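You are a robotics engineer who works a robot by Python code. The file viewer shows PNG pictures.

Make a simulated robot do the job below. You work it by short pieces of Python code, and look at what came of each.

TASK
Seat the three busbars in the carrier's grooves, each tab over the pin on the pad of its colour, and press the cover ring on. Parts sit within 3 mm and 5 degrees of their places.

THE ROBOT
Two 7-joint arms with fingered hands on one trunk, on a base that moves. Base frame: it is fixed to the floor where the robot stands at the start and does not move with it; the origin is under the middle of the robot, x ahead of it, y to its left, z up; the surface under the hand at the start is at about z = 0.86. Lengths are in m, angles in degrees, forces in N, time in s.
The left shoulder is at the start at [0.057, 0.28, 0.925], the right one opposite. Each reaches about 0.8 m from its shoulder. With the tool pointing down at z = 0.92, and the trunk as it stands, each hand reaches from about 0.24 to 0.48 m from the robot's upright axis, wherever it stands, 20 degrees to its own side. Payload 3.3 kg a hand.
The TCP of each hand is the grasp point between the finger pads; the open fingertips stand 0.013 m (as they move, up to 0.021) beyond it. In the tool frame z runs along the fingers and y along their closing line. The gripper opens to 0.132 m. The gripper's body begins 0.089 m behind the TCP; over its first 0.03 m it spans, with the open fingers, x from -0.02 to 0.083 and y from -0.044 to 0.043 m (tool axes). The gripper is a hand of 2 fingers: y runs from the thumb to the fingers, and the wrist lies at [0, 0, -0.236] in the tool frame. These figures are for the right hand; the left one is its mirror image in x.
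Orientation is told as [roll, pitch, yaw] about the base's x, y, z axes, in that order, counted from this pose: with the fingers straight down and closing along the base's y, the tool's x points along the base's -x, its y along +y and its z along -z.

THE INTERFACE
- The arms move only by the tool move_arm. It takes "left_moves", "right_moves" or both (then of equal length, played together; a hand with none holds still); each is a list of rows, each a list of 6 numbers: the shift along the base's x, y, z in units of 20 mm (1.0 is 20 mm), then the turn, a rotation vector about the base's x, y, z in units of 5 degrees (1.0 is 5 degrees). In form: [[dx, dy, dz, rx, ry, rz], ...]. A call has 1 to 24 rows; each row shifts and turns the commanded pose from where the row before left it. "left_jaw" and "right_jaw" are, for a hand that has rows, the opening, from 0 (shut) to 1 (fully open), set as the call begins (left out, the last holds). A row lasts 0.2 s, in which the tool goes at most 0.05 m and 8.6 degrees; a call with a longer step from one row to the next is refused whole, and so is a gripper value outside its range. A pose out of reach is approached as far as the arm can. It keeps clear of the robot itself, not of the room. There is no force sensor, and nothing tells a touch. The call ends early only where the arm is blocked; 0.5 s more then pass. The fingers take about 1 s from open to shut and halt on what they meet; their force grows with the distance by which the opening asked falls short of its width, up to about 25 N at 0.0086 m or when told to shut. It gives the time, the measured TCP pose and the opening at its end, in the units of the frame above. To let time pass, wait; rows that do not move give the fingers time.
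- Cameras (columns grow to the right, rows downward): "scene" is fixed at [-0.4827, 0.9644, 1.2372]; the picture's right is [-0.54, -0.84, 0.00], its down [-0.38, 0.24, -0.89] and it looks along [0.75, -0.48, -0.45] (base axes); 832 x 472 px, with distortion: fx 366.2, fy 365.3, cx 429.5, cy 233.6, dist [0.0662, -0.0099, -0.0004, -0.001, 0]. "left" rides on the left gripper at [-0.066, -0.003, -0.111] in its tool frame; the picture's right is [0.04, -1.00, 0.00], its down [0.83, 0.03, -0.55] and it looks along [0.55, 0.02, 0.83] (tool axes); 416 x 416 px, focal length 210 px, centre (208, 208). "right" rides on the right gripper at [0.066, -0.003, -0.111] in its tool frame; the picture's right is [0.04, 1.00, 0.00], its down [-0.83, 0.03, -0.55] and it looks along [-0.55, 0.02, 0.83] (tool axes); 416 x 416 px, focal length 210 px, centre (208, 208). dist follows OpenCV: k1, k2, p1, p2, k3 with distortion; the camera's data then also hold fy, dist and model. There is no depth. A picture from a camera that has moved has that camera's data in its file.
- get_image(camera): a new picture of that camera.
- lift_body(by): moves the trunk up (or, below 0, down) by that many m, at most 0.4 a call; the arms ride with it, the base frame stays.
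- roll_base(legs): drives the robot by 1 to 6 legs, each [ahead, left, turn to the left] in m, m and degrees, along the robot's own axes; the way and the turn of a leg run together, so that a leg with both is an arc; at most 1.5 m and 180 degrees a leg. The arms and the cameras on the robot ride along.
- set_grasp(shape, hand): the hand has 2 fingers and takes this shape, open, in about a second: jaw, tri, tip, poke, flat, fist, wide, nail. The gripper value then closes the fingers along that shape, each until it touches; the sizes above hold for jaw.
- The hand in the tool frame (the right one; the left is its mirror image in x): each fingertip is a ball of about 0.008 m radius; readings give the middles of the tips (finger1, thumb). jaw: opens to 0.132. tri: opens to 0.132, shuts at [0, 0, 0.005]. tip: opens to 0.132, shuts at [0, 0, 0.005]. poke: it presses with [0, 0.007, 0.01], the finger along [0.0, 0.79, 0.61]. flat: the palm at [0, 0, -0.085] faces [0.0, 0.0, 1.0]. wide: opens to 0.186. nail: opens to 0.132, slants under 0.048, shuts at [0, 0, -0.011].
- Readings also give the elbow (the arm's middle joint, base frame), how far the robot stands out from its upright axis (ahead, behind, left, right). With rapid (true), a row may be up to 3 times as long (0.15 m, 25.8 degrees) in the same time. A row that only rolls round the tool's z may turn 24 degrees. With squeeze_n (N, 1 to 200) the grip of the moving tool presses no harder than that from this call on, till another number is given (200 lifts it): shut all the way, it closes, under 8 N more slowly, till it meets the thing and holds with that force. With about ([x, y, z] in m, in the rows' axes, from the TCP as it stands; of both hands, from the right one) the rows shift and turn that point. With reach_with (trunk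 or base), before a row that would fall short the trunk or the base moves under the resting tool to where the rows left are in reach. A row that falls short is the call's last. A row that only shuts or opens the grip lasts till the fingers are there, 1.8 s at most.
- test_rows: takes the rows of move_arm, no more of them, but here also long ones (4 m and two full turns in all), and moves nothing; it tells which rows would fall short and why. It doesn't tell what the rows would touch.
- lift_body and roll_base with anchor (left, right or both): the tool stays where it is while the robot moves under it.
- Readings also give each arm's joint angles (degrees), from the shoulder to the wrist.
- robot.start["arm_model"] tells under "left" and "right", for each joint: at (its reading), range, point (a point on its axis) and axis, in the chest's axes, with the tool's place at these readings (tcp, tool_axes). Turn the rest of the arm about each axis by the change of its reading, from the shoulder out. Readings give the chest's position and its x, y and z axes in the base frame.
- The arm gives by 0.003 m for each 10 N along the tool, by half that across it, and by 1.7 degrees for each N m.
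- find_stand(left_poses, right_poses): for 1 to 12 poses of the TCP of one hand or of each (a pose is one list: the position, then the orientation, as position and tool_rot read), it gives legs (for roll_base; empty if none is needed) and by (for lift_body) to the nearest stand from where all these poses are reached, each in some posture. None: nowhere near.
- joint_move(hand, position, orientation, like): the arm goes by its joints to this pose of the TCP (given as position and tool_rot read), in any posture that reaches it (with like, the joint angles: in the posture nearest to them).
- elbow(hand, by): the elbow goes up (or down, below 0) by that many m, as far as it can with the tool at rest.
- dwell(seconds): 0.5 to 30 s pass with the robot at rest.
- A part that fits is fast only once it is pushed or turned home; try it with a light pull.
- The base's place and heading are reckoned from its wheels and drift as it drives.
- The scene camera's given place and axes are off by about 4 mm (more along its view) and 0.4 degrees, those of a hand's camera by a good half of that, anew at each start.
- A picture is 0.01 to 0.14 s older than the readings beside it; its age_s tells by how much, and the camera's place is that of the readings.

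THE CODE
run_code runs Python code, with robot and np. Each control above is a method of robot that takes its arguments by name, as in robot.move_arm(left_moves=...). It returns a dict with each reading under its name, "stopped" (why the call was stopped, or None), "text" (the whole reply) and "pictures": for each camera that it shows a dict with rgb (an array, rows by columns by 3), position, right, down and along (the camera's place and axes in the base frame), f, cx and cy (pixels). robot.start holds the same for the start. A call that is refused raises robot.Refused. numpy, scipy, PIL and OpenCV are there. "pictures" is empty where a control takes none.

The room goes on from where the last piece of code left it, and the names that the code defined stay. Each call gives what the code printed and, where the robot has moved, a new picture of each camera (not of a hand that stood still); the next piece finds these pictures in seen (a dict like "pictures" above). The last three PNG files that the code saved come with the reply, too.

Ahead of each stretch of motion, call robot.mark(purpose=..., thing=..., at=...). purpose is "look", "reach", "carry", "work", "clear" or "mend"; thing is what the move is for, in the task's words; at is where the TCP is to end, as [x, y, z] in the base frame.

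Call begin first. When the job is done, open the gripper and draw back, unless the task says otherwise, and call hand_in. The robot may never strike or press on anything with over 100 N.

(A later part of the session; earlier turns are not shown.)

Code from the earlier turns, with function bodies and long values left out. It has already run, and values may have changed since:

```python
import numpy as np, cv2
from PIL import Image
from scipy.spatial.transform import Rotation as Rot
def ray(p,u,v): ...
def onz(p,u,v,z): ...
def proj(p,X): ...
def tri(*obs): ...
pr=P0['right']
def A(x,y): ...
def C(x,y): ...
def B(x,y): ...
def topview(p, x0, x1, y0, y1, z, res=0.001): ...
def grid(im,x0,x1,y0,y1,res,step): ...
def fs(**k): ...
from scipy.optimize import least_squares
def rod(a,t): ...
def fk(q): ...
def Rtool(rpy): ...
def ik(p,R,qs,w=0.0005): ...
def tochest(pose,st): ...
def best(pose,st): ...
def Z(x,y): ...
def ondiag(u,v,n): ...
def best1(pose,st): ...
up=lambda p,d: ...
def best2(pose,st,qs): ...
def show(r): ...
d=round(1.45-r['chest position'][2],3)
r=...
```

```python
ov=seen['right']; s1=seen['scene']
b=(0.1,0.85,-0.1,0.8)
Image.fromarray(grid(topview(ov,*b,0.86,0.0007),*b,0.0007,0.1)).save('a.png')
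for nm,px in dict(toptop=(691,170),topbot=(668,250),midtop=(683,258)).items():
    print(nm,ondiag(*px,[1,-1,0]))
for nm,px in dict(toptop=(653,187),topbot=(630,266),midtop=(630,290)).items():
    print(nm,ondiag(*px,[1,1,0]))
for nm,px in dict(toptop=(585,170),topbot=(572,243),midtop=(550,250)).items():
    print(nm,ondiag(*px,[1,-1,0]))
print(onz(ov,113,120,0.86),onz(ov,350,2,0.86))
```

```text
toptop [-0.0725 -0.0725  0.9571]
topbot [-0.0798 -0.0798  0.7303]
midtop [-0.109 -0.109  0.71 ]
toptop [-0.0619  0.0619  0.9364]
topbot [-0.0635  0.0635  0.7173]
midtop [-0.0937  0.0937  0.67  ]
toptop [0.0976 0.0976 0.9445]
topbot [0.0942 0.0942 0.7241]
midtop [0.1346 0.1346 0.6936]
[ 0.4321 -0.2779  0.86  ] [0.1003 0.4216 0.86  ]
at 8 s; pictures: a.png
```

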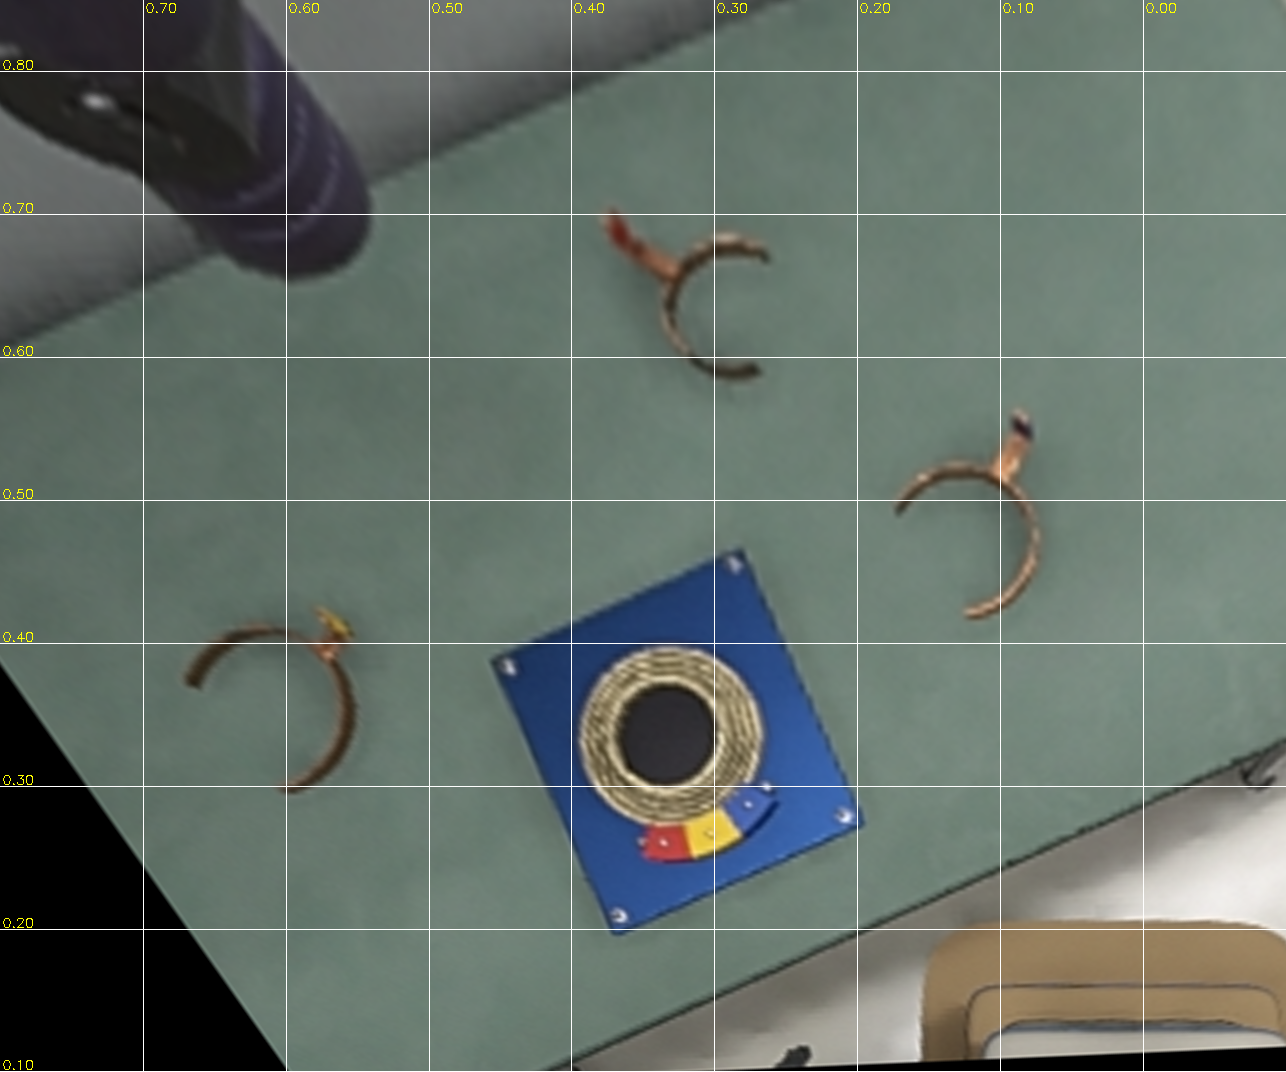

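```python
r=robot.roll_base(legs=[[0,0,88],[0.135,0,0]]); show(r); print(r['text'])
st=(*r['chest position'][:2],r['robot x, y, heading'][2],r['chest position'][2])
for pose in ([0.31,0.305,0.99,0,0,51],[0.33,0.335,0.98,0,0,51],[0.33,0.335,0.97,0,0,51],[0.325,0.35,0.98,0,0,30],[0.31,0.36,0.98,0,0,10]):
    p_,R_=tochest(pose,st)
    for qs in ([0,20,-20,110,20,-100,-40],[20,60,-60,110,60,-60,-40]):
        q,e=ik(p_,R_,np.array(qs,float)); print(pose,round(e,4),np.round(q))
```

```text
stopped : None
clock : 14.1
right_position : [-0.0408, 0.3812, 1.5331]
right_tool_rot : [0.1, -7.5, 87.8]
right_gripper_width : 0.1321
right_joint angles : [155.8, -19.8, -122.7, 49.7, 68.7, 107.9, -144.4]
right_elbow : [0.1657, 0.2743, 1.6894]
robot x, y, heading : [0.0061, 0.1336, 87.7]
chest position : [0.0027, 0.1392, 1.4513]
trunk travel left (down, up) : [-0.732, 0.029]
clock: 14.1
left_position: [-0.296, 0.1841, 0.6932]
left_tool_rot: [-2.6, 2.0, -14.4]
left_gripper_width: 0.1319
left_shape: jaw
left_fingertips: [[0.0004, 0.0739, 0.0049], [-0.0002, -0.074, 0.0053]]
left_joint angles: [-23.7, 6.7, -11.2, 55.5, 0.6, -33.4, 0.6]
left_elbow: [-0.3078, 0.0796, 1.1741]
right_position: [-0.0408, 0.3812, 1.5331]
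right_tool_rot: [0.1, -7.5, 87.8]
right_gripper_width: 0.1321
right_shape: jaw
right_fingertips: [[-0.0003, 0.0737, 0.0044], [0.0007, -0.0746, 0.0055]]
right_joint angles: [155.8, -19.8, -122.7, 49.7, 68.7, 107.9, -144.4]
right_elbow: [0.1657, 0.2743, 1.6894]
trunk travel left (down, up): [-0.732, 0.029]
robot x, y, heading: [0.0061, 0.1336, 87.7]
stands out: [0.303, 0.298, 0.365, 0.345]
chest position: [0.0027, 0.1392, 1.4513]
chest axes: [[0.04, 0.9992, -0.0019], [-0.9992, 0.04, -0.0014], [-0.0014, 0.002, 1.0]]
[0.31, 0.305, 0.99, 0, 0, 51] 0.0 [ -22.   24.  -22.  132.   43. -107.  -66.]
[0.31, 0.305, 0.99, 0, 0, 51] 0.0 [ -17.   32.  -34.  132.   59. -108.  -67.]
[0.33, 0.335, 0.98, 0, 0, 51] 0.0 [ -19.   15.  -11.  125.   38. -108.  -74.]
[0.33, 0.335, 0.98, 0, 0, 51] 0.0 [ -15.   23.  -21.  125.   54. -109.  -78.]
[0.33, 0.335, 0.97, 0, 0, 51] 0.0 [ -19.   14.  -10.  123.   38. -105.  -76.]
[0.33, 0.335, 0.97, 0, 0, 51] 0.0 [ -17.   19.  -17.  123.   48. -106.  -79.]
[0.325, 0.35, 0.98, 0, 0, 30] 0.0 [ -16.   13.  -10.  123.   33. -108.  -50.]
[0.325, 0.35, 0.98, 0, 0, 30] 0.0 [ -12.   22.  -22.  122.   52. -110.  -56.]
[0.31, 0.36, 0.98, 0, 0, 10] 0.0 [ -14.   13.  -13.  122.   31. -108.  -26.]
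[0.31, 0.36, 0.98, 0, 0, 10] 0.0 [ -12.   16.  -18.  122.   38. -109.  -28.]
at 14 s; pictures: scene, right, left
```

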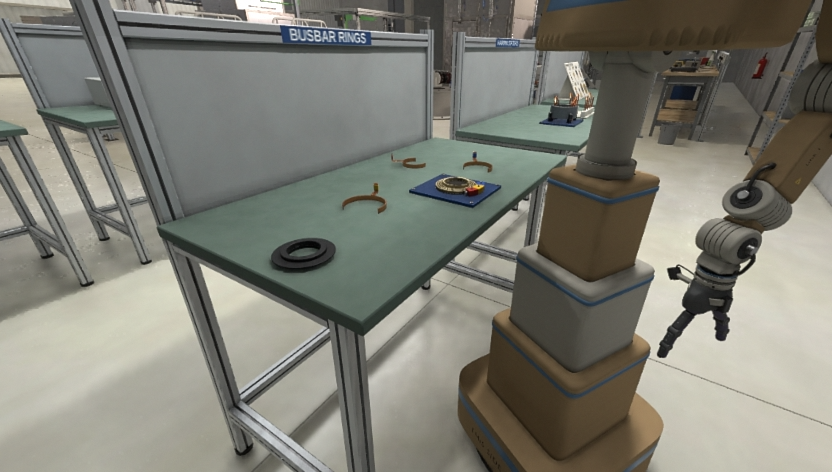

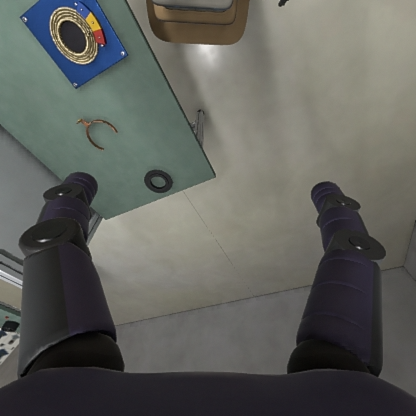

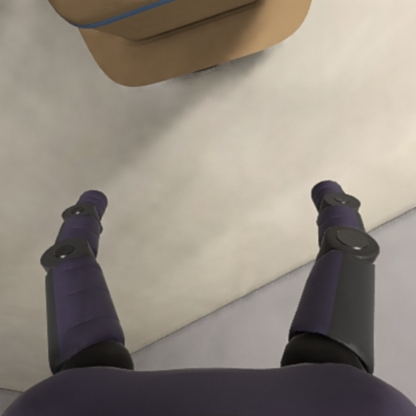

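```python
ov2=seen['right']; s2=seen['scene']
robot.mark(purpose="reach",thing="yellow busbar",at=[0.41,0.563,0.90])
try:
    r=robot.joint_move(hand='right',position=[0.312,0.315,0.98],orientation=[0,0,51],like=[-20,18,-14,127,36,-107,-68]); show(r); print(r['text'])
except robot.Refused as e: print(e)
```

```text
stopped : None
clock : 21.4
right_position : [0.3117, 0.3147, 0.979]
right_tool_rot : [-0.1, 0.2, 51.2]
right_gripper_width : 0.1322
right_joint angles : [-22.4, 16.1, -14.4, 129.2, 34.1, -105.9, -66.9]
right_elbow : [0.3559, 0.0605, 1.179]
robot x, y, heading : [0.0061, 0.1333, 87.7]
chest position : [0.0042, 0.1355, 1.4508]
trunk travel left (down, up) : [-0.732, 0.029]
clock: 21.4
left_position: [-0.295, 0.1823, 0.6924]
left_tool_rot: [-2.4, 2.0, -14.3]
left_gripper_width: 0.1319
left_shape: jaw
left_fingertips: [[0.0004, 0.0739, 0.0049], [-0.0002, -0.074, 0.0053]]
left_joint angles: [-23.8, 6.8, -11.1, 55.8, 0.5, -33.6, 0.6]
left_elbow: [-0.3079, 0.0741, 1.1744]
right_position: [0.3117, 0.3147, 0.979]
right_tool_rot: [-0.1, 0.2, 51.2]
right_gripper_width: 0.1322
right_shape: jaw
right_fingertips: [[-0.0003, 0.0737, 0.0044], [0.0003, -0.0754, 0.0055]]
right_joint angles: [-22.4, 16.1, -14.4, 129.2, 34.1, -105.9, -66.9]
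right_elbow: [0.3559, 0.0605, 1.179]
trunk travel left (down, up): [-0.732, 0.029]
robot x, y, heading: [0.0061, 0.1333, 87.7]
stands out: [0.28, 0.298, 0.364, 0.416]
chest position: [0.0042, 0.1355, 1.4508]
chest axes: [[0.0399, 0.9992, -0.0003], [-0.9992, 0.0399, 0.0001], [0.0001, 0.0003, 1.0]]
at 21 s; pictures: scene, right
```

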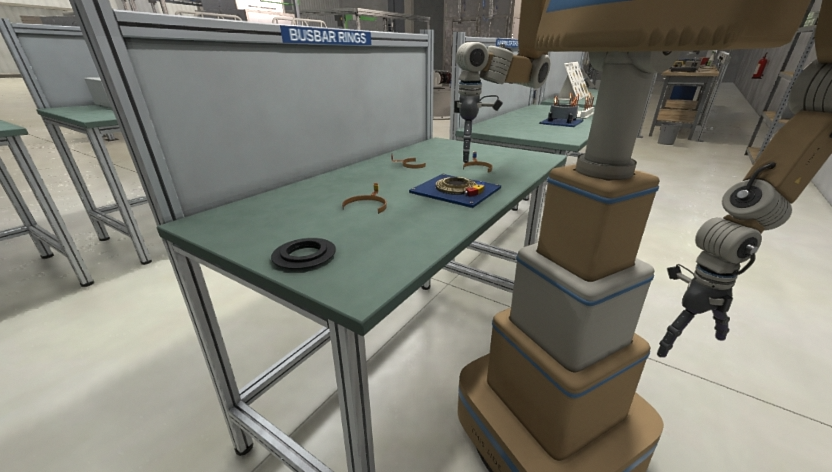

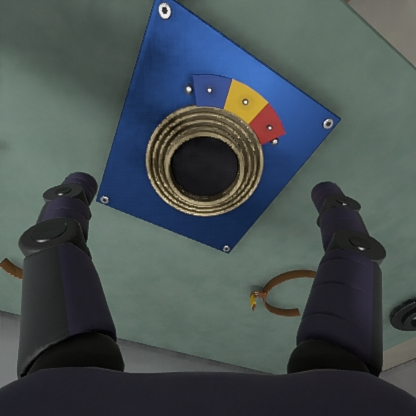

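```python
def grab(cam='right',n=8):
    ims=[]
    for i in range(n):
        g=robot.get_image(camera=cam); p=g['pictures'][cam]; ims.append(p['rgb'].astype(np.float32))
    p=dict(p); p['f32']=np.mean(ims,0); p['rgb']=np.clip(p['f32']+.5,0,255).astype(np.uint8); p['noise']=float(np.std(ims[0]-ims[-1]))
    return p
def crop(p,x0,y0,x1,y1,s,name=None,gamma=1.0):
    im=p['rgb'][y0:y1,x0:x1]
    if gamma!=1: im=(255*(im/255.)**gamma).astype(np.uint8)
    im=np.array(Image.fromarray(im).resize(((x1-x0)*s,(y1-y0)*s),Image.BICUBIC))
    if name: Image.fromarray(im).save(name)
    return im
L1=grab(); print({k:v for k,v in L1.items() if k not in('rgb','f32')})
crop(L1,135,65,300,225,8,'a.png')
SC1=grab('scene')
crop(SC1,400,165,510,212,12,'b.png')
crop(SC1,335,175,395,220,18,'c.png');
```

```text
{'position': array([0.2721, 0.2622, 1.0904]), 'right': array([-0.8049,  0.5934, -0.0018]), 'down': array([0.494 , 0.6716, 0.5522]), 'along': array([ 0.3289,  0.4436, -0.8337]), 'f': 210.4, 'cx': 208.0, 'cy': 208.0, 'age_s': 0.122, 'noise': 4.106167793273926}
at 21 s; pictures: a.png, b.png, c.png
```

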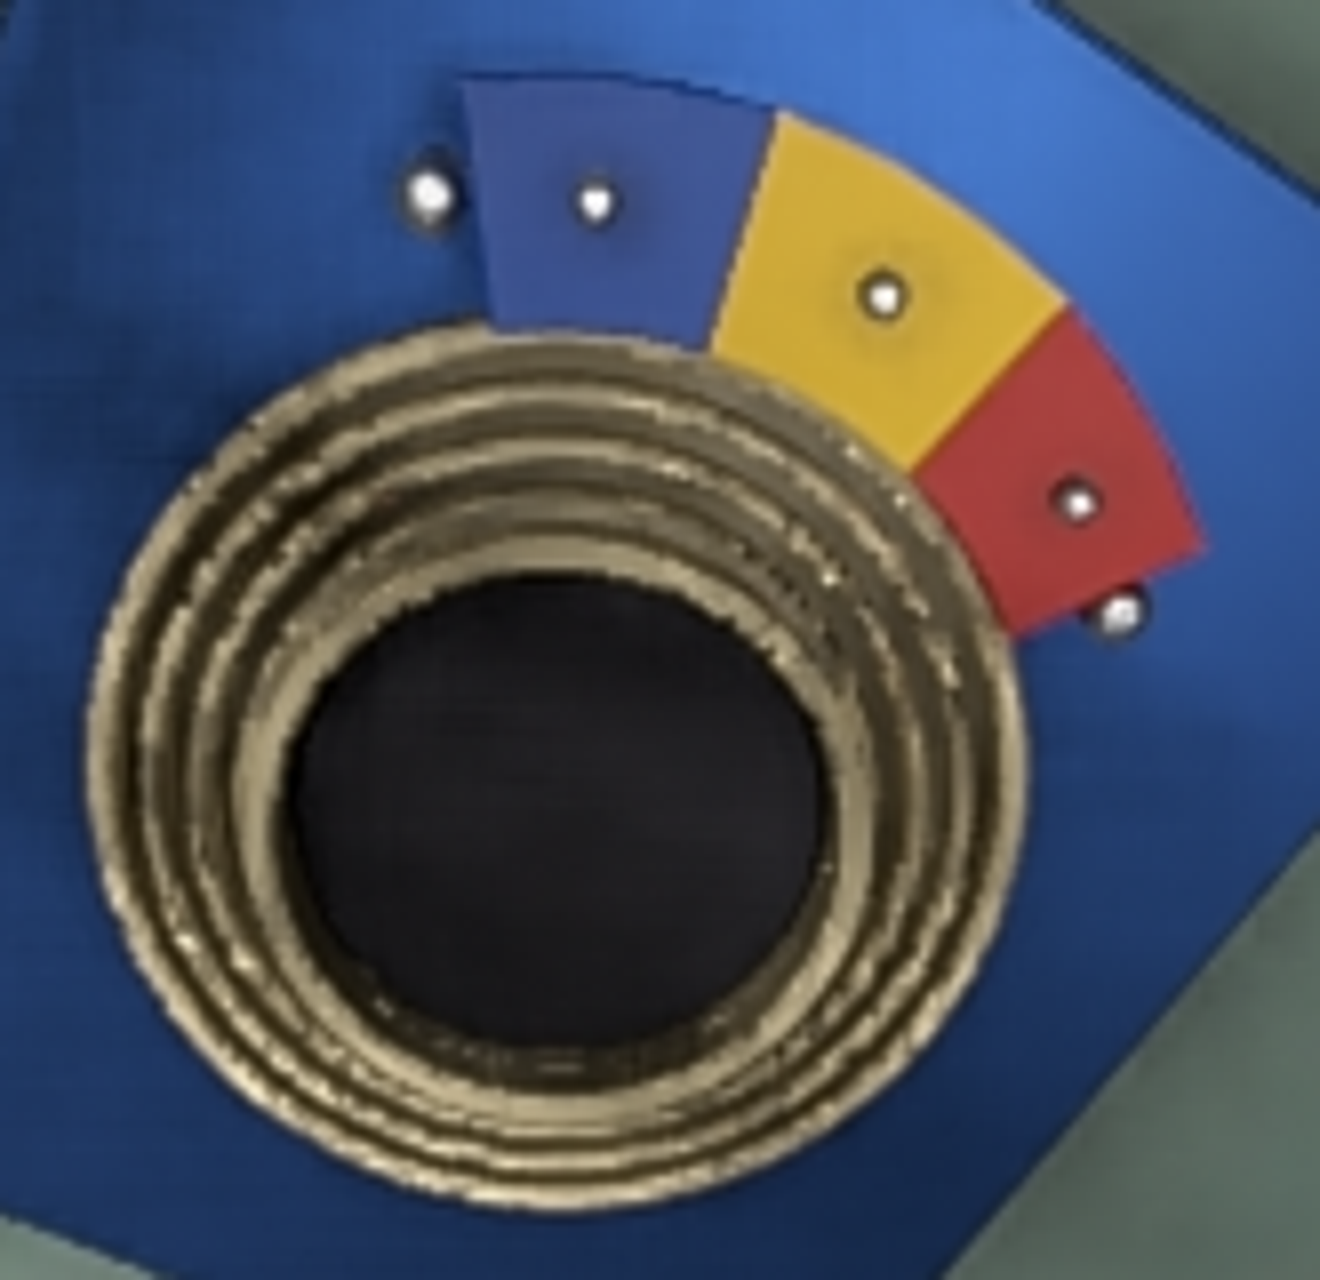

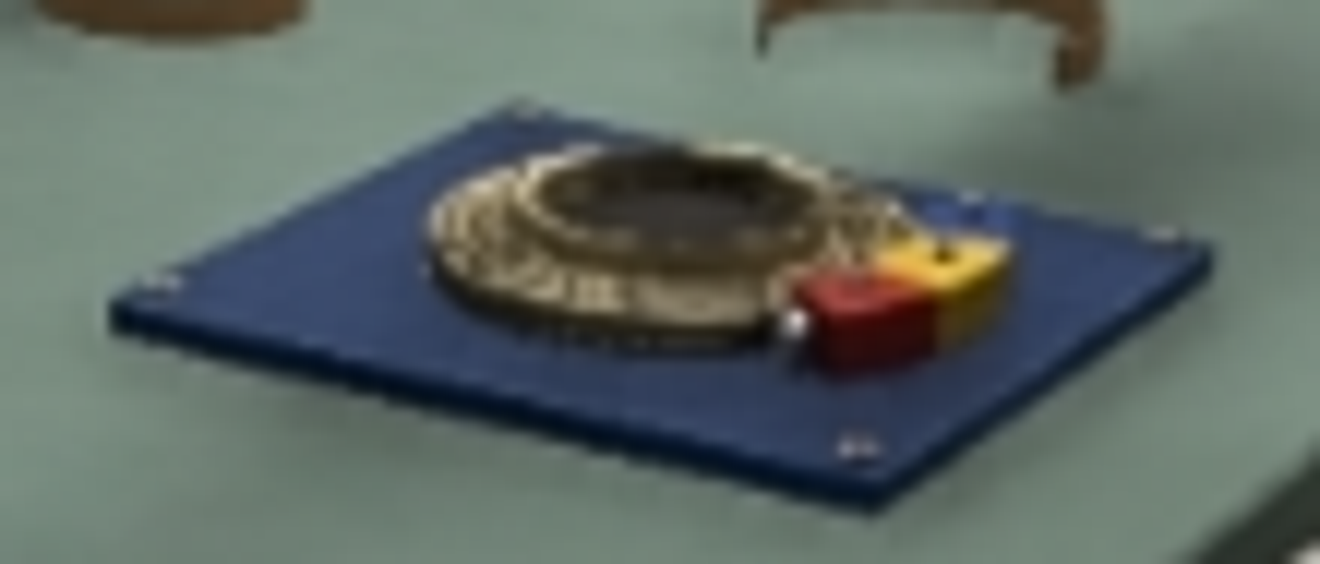

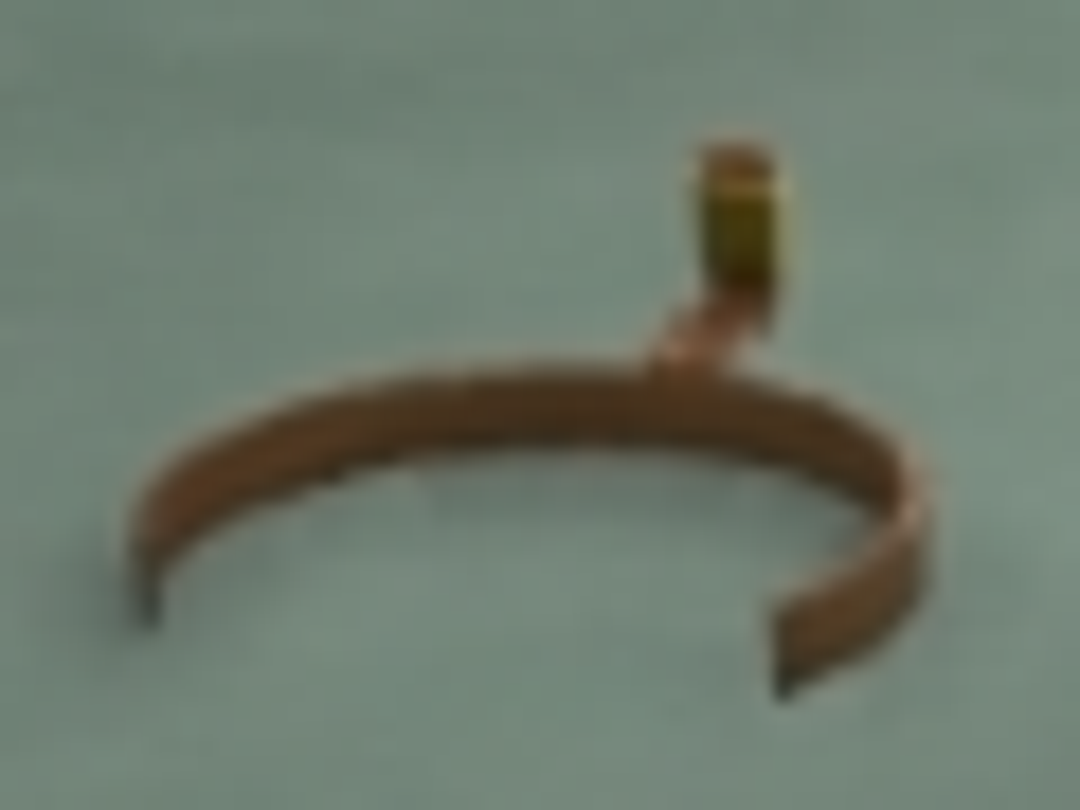

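```python
def a8(x,y): return (135+x/8-.5,65+y/8-.5)
def b12(x,y): return (400+x/12-.5,165+y/12-.5)
crop(ov2,10,0,140,95,10,'a.png')
crop(ov,245,40,330,140,12,'b.png')
crop(L1,85,0,350,262,5,'c.png');
for nm,a,b in [('pad red corner',(1207,548),(828,313)),('pad y/r corner',(1068,303),(940,293)),('pad b/y',(778,108),(1010,245))]:
    print(nm,tri((L1,*a8(*a)),(SC1,*b12(*b))))
```

```text
pad red corner (array([0.2507, 0.3529, 0.8887]), [0.0102, 0.0102])
pad y/r corner (array([0.2514, 0.3197, 0.888 ]), [0.0097, 0.0097])
pad b/y (array([0.267 , 0.2856, 0.8894]), [0.0095, 0.0095])
at 21 s; pictures: a.png, b.png, c.png
```

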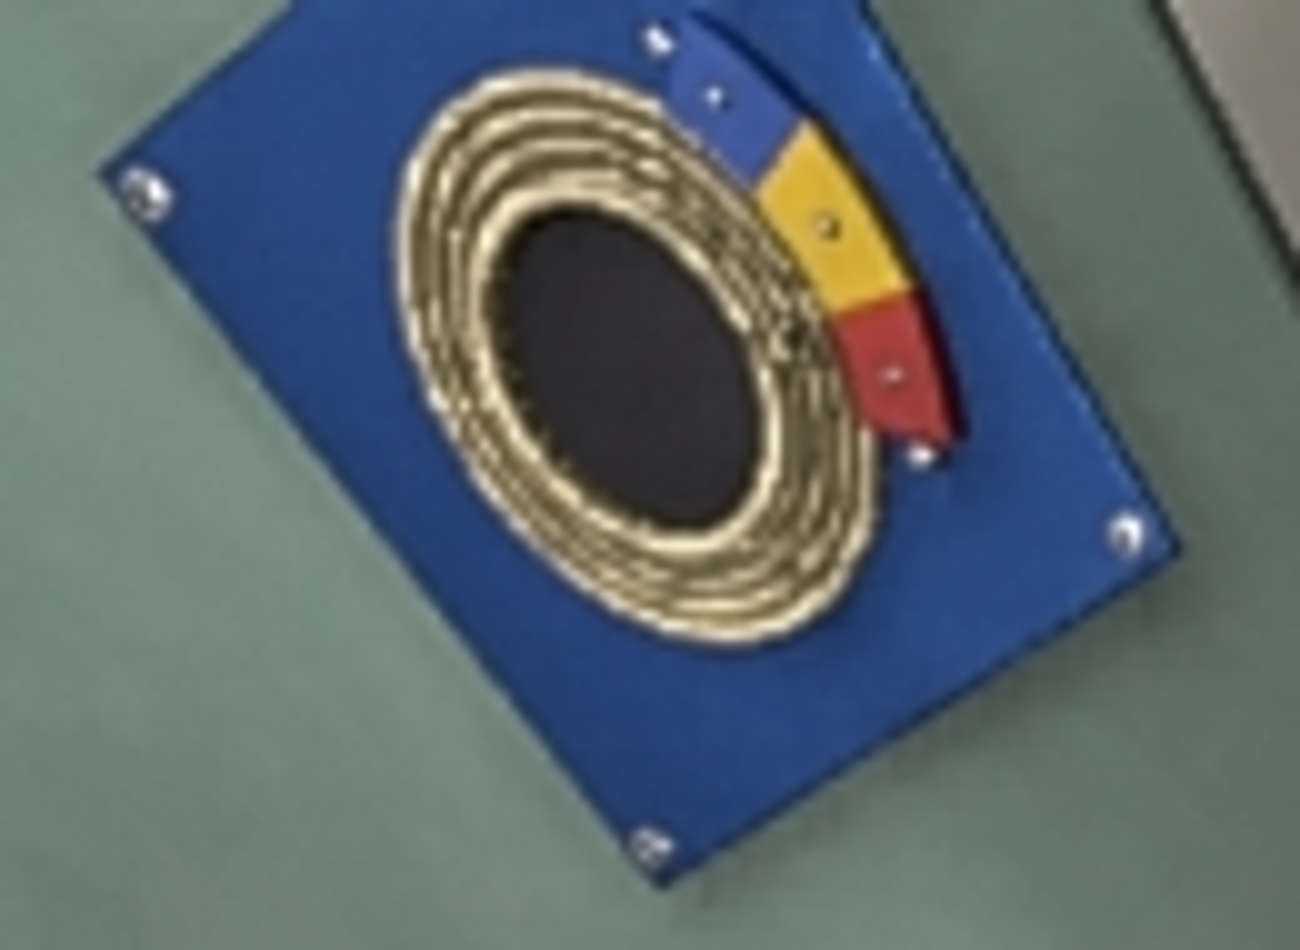

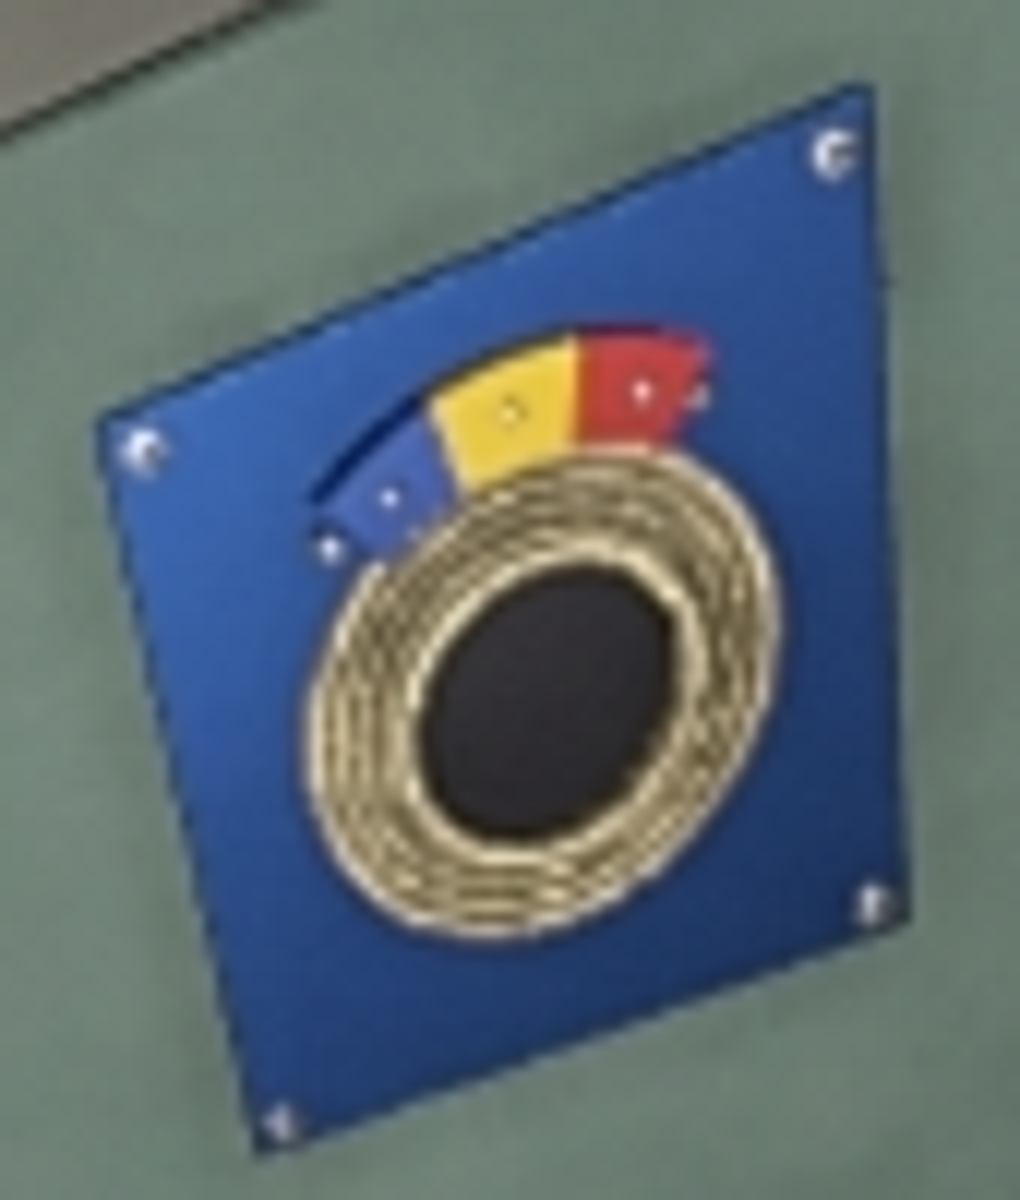

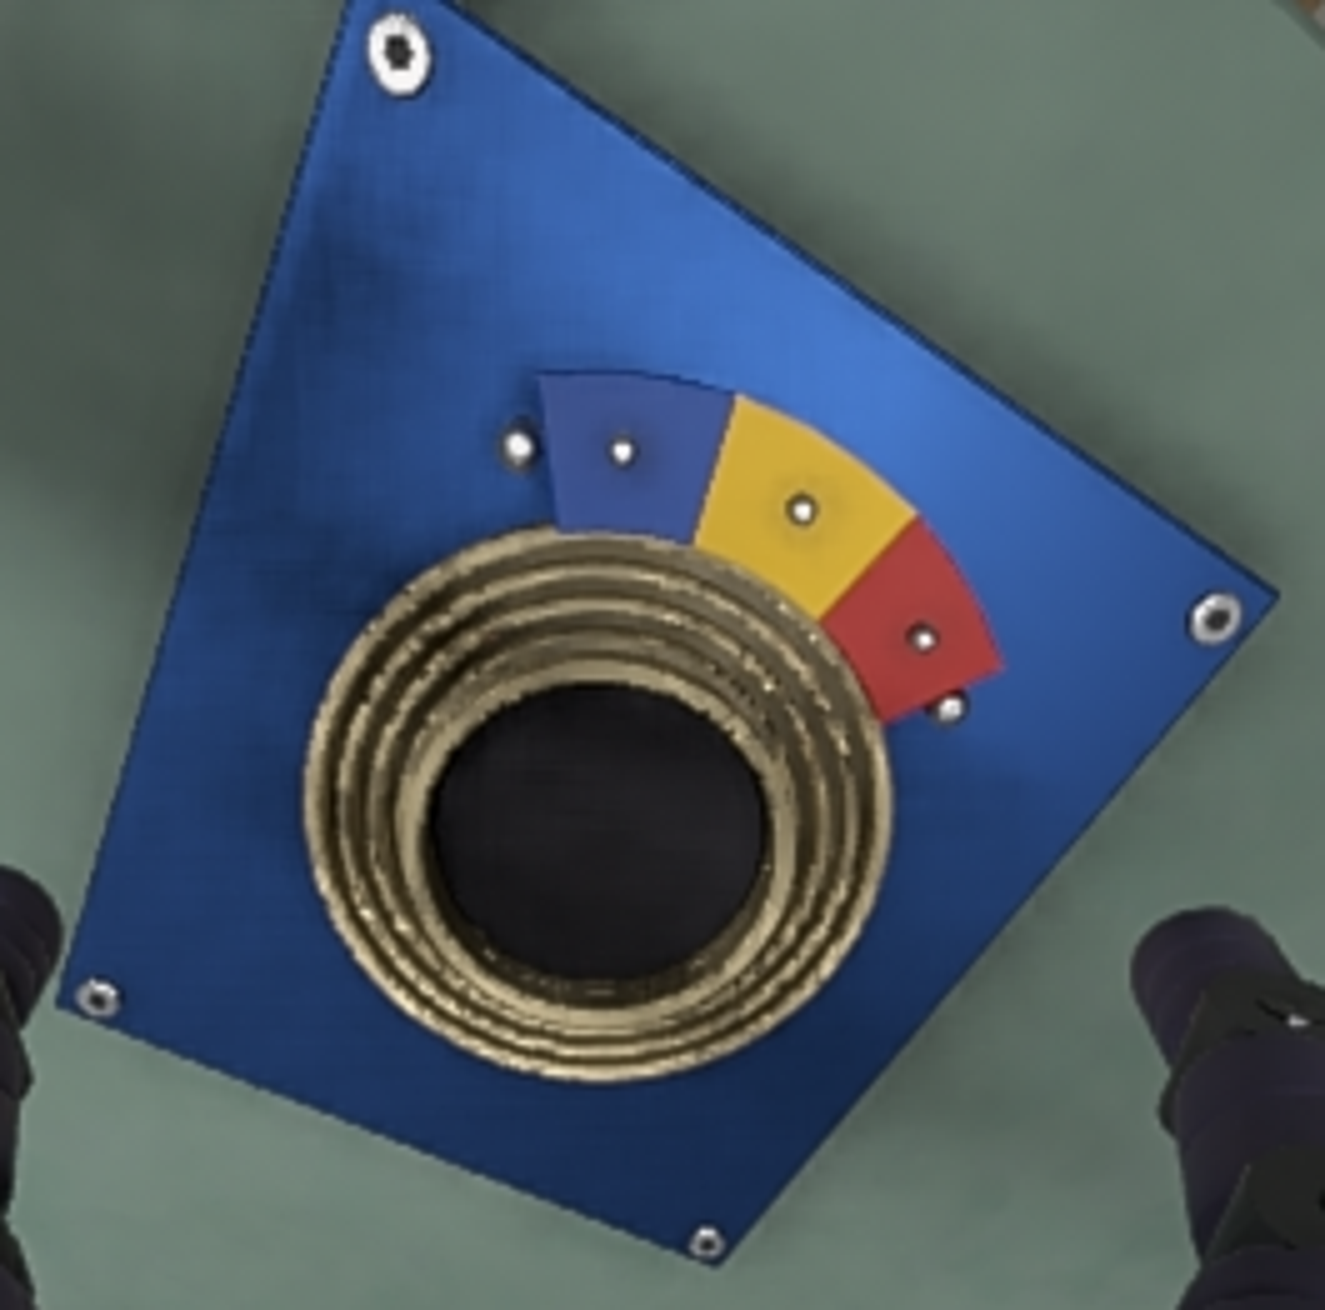

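```python
def cz(x0,y0,s): return lambda x,y:(x0+x/s-.5,y0+y/s-.5)
o2=cz(10,0,10); o1=cz(245,40,12); c5=cz(85,0,5)
VIEWS={'pr':(pr,'h',0),'ov':(ov,'h',0),'ov2':(ov2,'h',1),'L1':(L1,'h',1),'SC':(SC1,'s',0)}
OBS=[]
def add(v,f,d,sig=0.3):
    for k,xy in d.items(): OBS.append((v,k,f(*xy),sig))
# sNR near right(blue side), sNL near left(red side), sFL, sFR
add('L1',c5,dict(sNR=(398,53),sNL=(1216,619),sFR=(98,998),sFL=(706,1242),cNL=(1279,596),cFR=(58,1005),cFL=(718,1266)))
add('L1',a8,dict(pB=(596,201),pY=(884,296),pR=(1078,502),oB=(461,80),oBY=(778,108),oYR=(1068,303),oR=(1207,548),iBY=(710,351),iYR=(909,474),iB=(495,331),iR=(1012,646),dB=(429,194),dR=(1120,611)))
add('ov2',o2,dict(sFR=(146,193),sFL=(650,847),sNL=(1128,534),cFR=(100,175),cFL=(662,888),cNL=(1180,548),pB=(716,96),pY=(828,225),pR=(893,375),oBY=(806,122),oYR=(910,290),iBY=(755,191),iYR=(833,316),dB=(657,39),dR=(921,456)),0.4)
add('ov',o1,dict(sNR=(143,452),sNL=(836,154),sFR=(283,1124),sFL=(873,904),cNL=(872,88),cFR=(257,1160),cFL=(911,924),pB=(391,497),pY=(511,411),pR=(643,390),oBY=(429,403),oYR=(577,336),iBY=(459,490),iYR=(577,444),dB=(330,547)),0.4)
add('pr',B,dict(sNR=(1057,451),dB=(1187,514)),0.5)
add('SC',b12,dict(sNR=(1163,234),sNL=(860,447),sFL=(163,283),sFR=(524,110),cNL=(880,484),cFL=(110,303),oR=(828,313),oYR=(940,293),oBY=(1010,245),dR=(794,320),iYR=(872,270),pY=(942,247)),0.5)
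def corr(p,c,basec=None,pv=None):
    R=np.stack([p['right'],p['down'],p['along']],1); u,_,vt=np.linalg.svd(R); R=u@vt
    t=np.array(p['position'])+R@c[:3]; R=R@Rot.from_rotvec(c[3:6]).as_matrix()
    if pv is not None:
        t=t+pv[:3]; R=Rot.from_rotvec(pv[3:6]).as_matrix()@R
    if basec is not None:
        Rz=rod([0,0,1],basec[2]); t=Rz@t+[basec[0],basec[1],0]; R=Rz@R
    q=dict(p); q.update(position=t,right=R[:,0],down=R[:,1],along=R[:,2]); return q
def BA(extra=None,verbose=True):
    names=sorted({o[1] for o in OBS}); vn=list(VIEWS)
    X0=[]
    for n in names:
        ob=[(VIEWS[v][0],*uv) for v,k,uv,s in OBS if k==n]
        X0.append(tri(*ob)[0] if len(ob)>1 else onz(*ob[0],0.885))
    X0=np.array(X0); nb=max(v[2] for v in VIEWS.values())+1
    def unpack(x):
        ch,cs=x[:6],x[6:12]; bb=x[12:12+3*nb].reshape(-1,3); k=12+3*nb; pv=x[k:k+6*len(vn)].reshape(-1,6); X=x[k+6*len(vn):].reshape(-1,3)
        cams={v:corr(VIEWS[v][0],ch if VIEWS[v][1]=='h' else cs,bb[VIEWS[v][2]],pv[i] if VIEWS[v][1]=='h' else None) for i,v in enumerate(vn)}
        return ch,cs,bb,pv,dict(zip(names,X)),cams
    def f(x):
        ch,cs,bb,pv,X,cams=unpack(x)
        r=[(proj(cams[v],X[k])[0]-uv)/s for v,k,uv,s in OBS]
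        r+=[ch[:3]/0.0025,ch[3:]/np.radians(0.3),cs[:3]/0.004,cs[3:]/np.radians(0.5),(pv[:,:3]/0.0004).ravel(),(pv[:,3:]/np.radians(0.1)).ravel()]
        for i in range(nb): r.append(bb[i]/([1e-6]*3 if i==1 else [0.01,0.01,0.02]))
        r.append(((np.array(list(X.values()))-X0)/0.05).ravel())
        for grp in (['sNR','sNL','sFR','sFL'],['cNL','cFR','cFL'],['oB','oBY','oYR','oR','iB','iBY','iYR','iR'],['pB','pY','pR'],['dB','dR']):
            z=np.array([X[k][2] for k in grp]); r.append((z-z.mean())/0.0001)
        if extra: r.append(extra(ch,X,cams))
        return np.concatenate(r)
    x0=np.r_[np.zeros(12+3*nb+6*len(vn)),X0.ravel()]
    s=least_squares(f,x0,x_scale=1e-3,loss='soft_l1',f_scale=2)
    ch,cs,bb,pv,X,cams=unpack(s.x)
    if verbose:
        sd=np.sqrt(np.diag(np.linalg.inv(s.jac.T@s.jac)))
        print('hand',ch[:3]*1e3,np.degrees(ch[3:]),'sd',sd[:3]*1e3,np.degrees(sd[3:6]));print('scene',cs[:3]*1e3,np.degrees(cs[3:]));print('base',bb)
        for v in vn:
            e=[np.linalg.norm(proj(cams[v],X[k])[0]-uv) for vv,k,uv,s_ in OBS if vv==v]; print(v,np.round(e,1))
        for k in names: print(k,X[k])
    return ch,cs,bb,X,cams
CH,CS,BB,XP,CAMS=BA()
```

```text
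hand [-0.3947  2.1509  2.3406] [-0.3137  0.1635  0.1246] sd [2.0589 2.3615 2.4885] [0.1265 0.1783 0.185 ]
scene [ 3.1788 -0.543  -1.1885] [ 0.0364  0.74   -0.0962]
base [[-0.0001  0.0022  0.0181]
 [ 0.     -0.     -0.    ]]
pr [0.  0.1]
ov [0.3 0.3 0.2 0.4 0.3 0.4 0.5 0.3 0.2 0.1 0.1 0.3 0.4 0.6 0. ]
ov2 [0.2 0.2 0.  0.2 0.2 0.5 0.2 0.  0.1 0.2 0.  0.4 0.1 0.2 0.3]
L1 [0.1 0.  0.1 0.1 0.1 0.  0.  0.1 0.  0.  0.  0.1 0.  0.1 0.2 0.1 0.  0.  0.  0.1]
SC [0.3 0.2 0.2 0.5 0.2 0.1 0.6 0.3 0.2 0.2 0.6 0.2]
cFL [0.3836 0.4625 0.8717]
cFR [0.4637 0.2924 0.8717]
cNL [0.1953 0.3744 0.8717]
dB [0.2967 0.2669 0.8851]
dR [0.2576 0.3503 0.8851]
iB [0.2987 0.2811 0.8893]
iBY [0.2812 0.2964 0.8893]
iR [0.2702 0.3446 0.8893]
iYR [0.2701 0.3205 0.8893]
oB [0.2873 0.261  0.8893]
oBY [0.263  0.282  0.8893]
oR [0.2466 0.348  0.8893]
oYR [0.2476 0.3154 0.8893]
pB [0.2826 0.2774 0.893 ]
pR [0.2565 0.3331 0.893 ]
pY [0.2633 0.3024 0.893 ]
sFL [0.3793 0.4492 0.8754]
sFR [0.4511 0.2962 0.8754]
sNL [0.2078 0.3696 0.8754]
sNR [0.2796 0.2164 0.8754]
at 21 s; pictures: none, as the robot has not moved
```

```python
c1=CAMS['L1']
def fitcirc(P):
    P=np.array(P)[:,:2]; s=least_squares(lambda c:np.linalg.norm(P-c[:2],axis=1)-c[2],[*P.mean(0),0.05]); return s.x,s.fun
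def isect(lines):
    A_=np.zeros((2,2));b_=np.zeros(2)
    for a,b in lines:
        d=(b-a)[:2];d/=np.linalg.norm(d);M=np.eye(2)-np.outer(d,d);A_+=M;b_+=M@a[:2]
    return np.linalg.solve(A_,b_)
print(isect([(XP['o'+k],XP['i'+k]) for k in('B','BY','YR','R')]))
def sample(p,pts,key='f32'):
    uv=proj(p,pts.reshape(-1,3)).astype(np.float32); im=p[key] if key in p else p['rgb'].astype(np.float32)
    sh=pts.shape[:-1]
    return cv2.remap(im,uv[:,0].reshape(sh),uv[:,1].reshape(sh),cv2.INTER_CUBIC)
def polar(p,c,z,r0=0.025,r1=0.09,dr=0.0001,n=1440,a0=0,a1=360):
    rr=np.arange(r0,r1,dr); aa=np.radians(np.linspace(a0,a1,n,endpoint=False))
    R_,A_=np.meshgrid(rr,aa,indexing='ij')
    return sample(p,np.stack([c[0]+R_*np.cos(A_),c[1]+R_*np.sin(A_),np.full(R_.shape,z)],-1)),rr,aa
def showpolar(p,c,z,name,**k):
    im,rr,aa=polar(p,c,z,**k); im=np.clip(im,0,255).astype(np.uint8).copy()
    for r_ in np.arange(np.ceil(rr[0]/0.005)*0.005,rr[-1],0.005):
        y=int(round((r_-rr[0])/(rr[1]-rr[0]))); 
        for x in range(0,im.shape[1],120): cv2.line(im,(x,y),(x+8,y),(0,255,255),1)
        cv2.putText(im,'%d'%round(r_*1e3),(10,y+4),0,0.45,(255,0,255),1)
    if name: Image.fromarray(im).save(name)
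    return im
# outer edge points
oe=[(85,760),(110,900),(200,1050),(560,1220),(900,1085),(1030,760),(300,385),(150,530)]
for z in (0.884,0.887,0.889): print(z,fitcirc([onz(c1,*a8(*e),z) for e in oe]))
cc=fitcirc([onz(c1,*a8(*e),0.887) for e in oe])[0]
showpolar(c1,cc,0.887,'a.png');
```

```text
[0.3301 0.3352]
0.884 (array([0.3296, 0.3339, 0.0614]), array([-0.    , -0.0003, -0.0007,  0.0008,  0.0002, -0.0006,  0.0003,  0.0004]))
0.887 (array([0.3288, 0.3329, 0.0605]), array([-0.    , -0.0003, -0.0007,  0.0008,  0.0002, -0.0006,  0.0003,  0.0004]))
0.889 (array([0.3282, 0.3322, 0.0599]), array([-0.    , -0.0003, -0.0007,  0.0007,  0.0002, -0.0006,  0.0003,  0.0004]))
at 21 s; pictures: a.png
```

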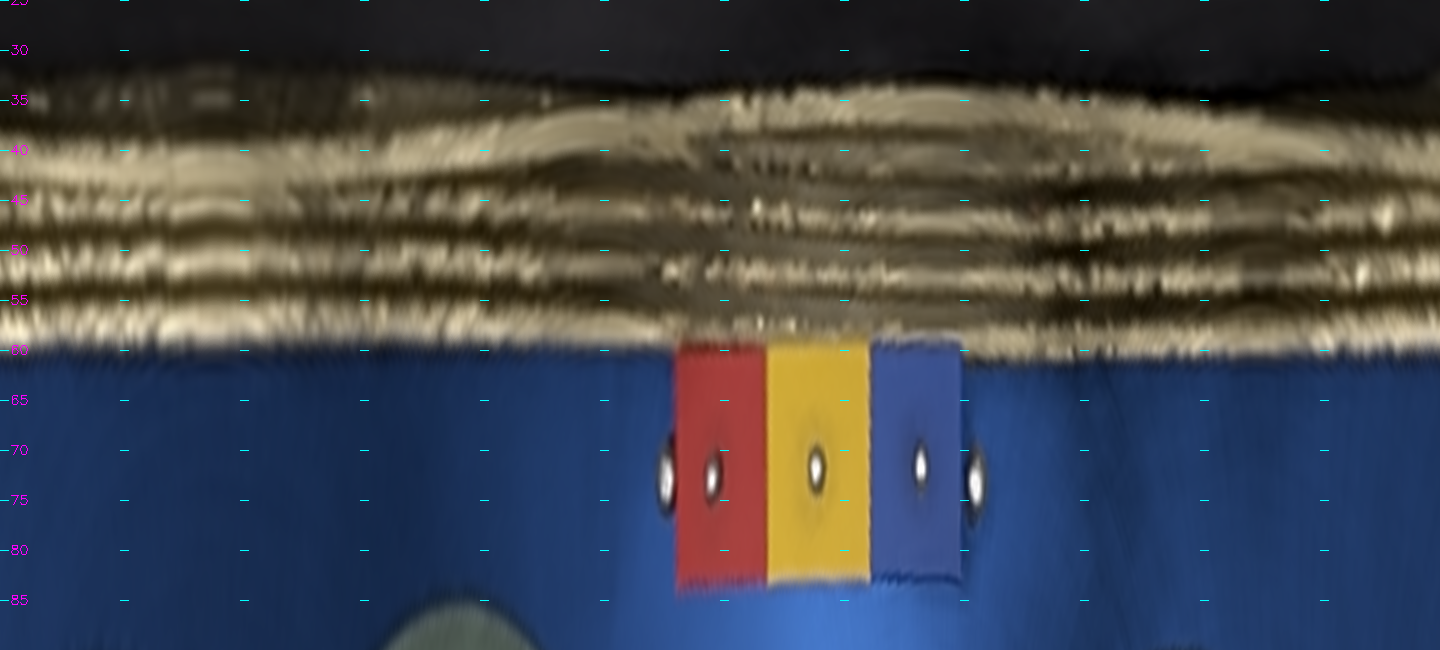

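```python
c18=cz(335,175,18); sC=CAMS['SC']
crop(L1,240,260,330,325,14,'a.png'); crop(ov2,68,108,128,158,20,'b.png');
```

```text
at 21 s; pictures: a.png, b.png
```

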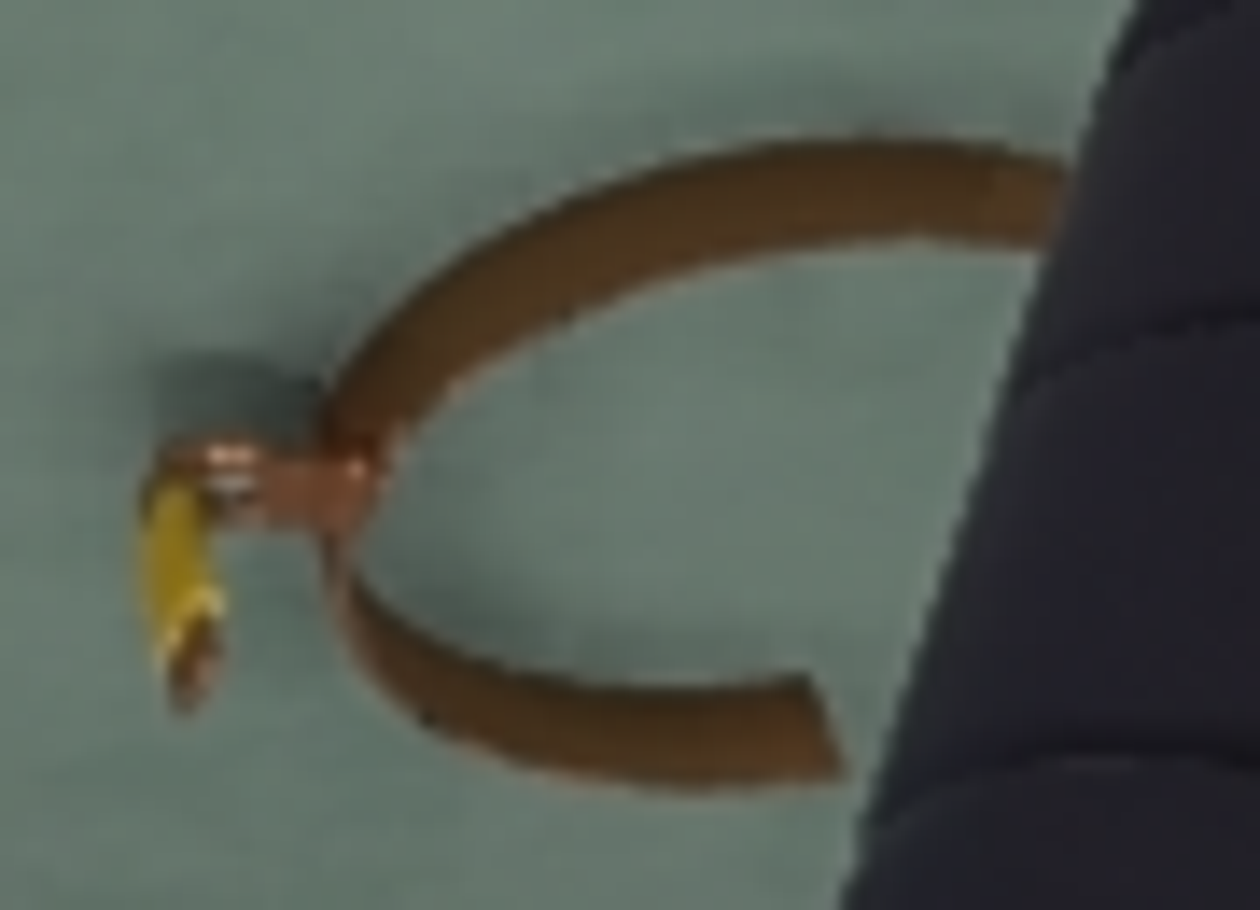

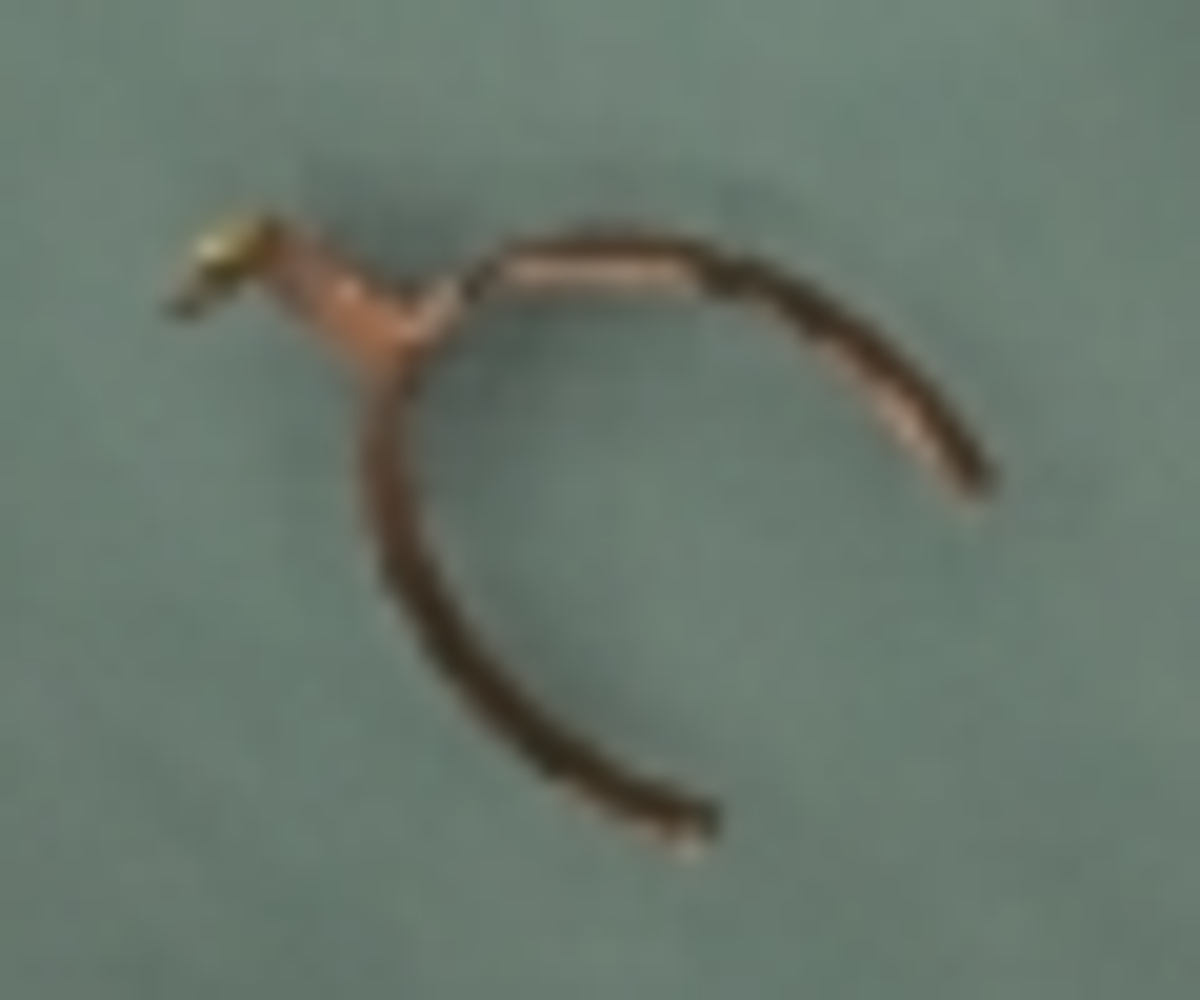

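```python
l14=cz(240,260,14); o20=cz(68,108,20); o2c=CAMS['ov2']
ft,e=tri((c1,*l14(198,682)),(sC,*c18(737,143)),(o2c,*o20(190,285))); print('flag top',ft,e)
e1b,e=tri((c1,*l14(808,678)),(sC,*c18(150,628)),(o2c,*o20(718,815))); print('end far bot',e1b,e)
e1t,e=tri((c1,*l14(845,778)),(sC,*c18(140,548)),(o2c,*o20(690,848))); print('end far top',e1t,e)
e2b,e=tri((sC,*c18(782,698)),(o2c,*o20(990,478))); print('end near bot',e2b,e)
e2t,e=tri((sC,*c18(778,608)),(o2c,*o20(968,512))); print('end near top',e2t,e)
m=(e1t+e2t)/2; print('dir',np.degrees(np.arctan2(*(ft-m)[1::-1])),'chord',np.degrees(np.arctan2(*(e1t-e2t)[1::-1])),np.linalg.norm(e1t-e2t),np.linalg.norm((ft-m)[:2]))
print(fitcirc([onz(c1,*l14(*p_),0.862) for p_ in [(1060,160),(870,137),(650,170),(480,250),(360,360),(808,678),(660,688),(500,672),(400,622)]]))
```

```text
flag top [0.4018 0.5563 0.905 ] [0.0005, 0.0006, 0.0009]
end far bot [0.364  0.6704 0.8634] [0.0009, 0.0012, 0.0015]
end far top [0.3642 0.6708 0.8766] [0.0012, 0.0019, 0.0019]
end near bot [0.2935 0.604  0.863 ] [0.0008, 0.0008]
end near top [0.2928 0.6043 0.8773] [0.0011, 0.0011]
dir -47.95088223390255 chord 42.974644421901736 0.0975779733277871 0.10947388031645204
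(array([0.3461, 0.6202, 0.0568]), array([ 0.0002, -0.    ,  0.0003, -0.0003, -0.0004, -0.0003, -0.0007,  0.001 ,  0.0002]))
at 21 s; pictures: none, as the robot has not moved
```

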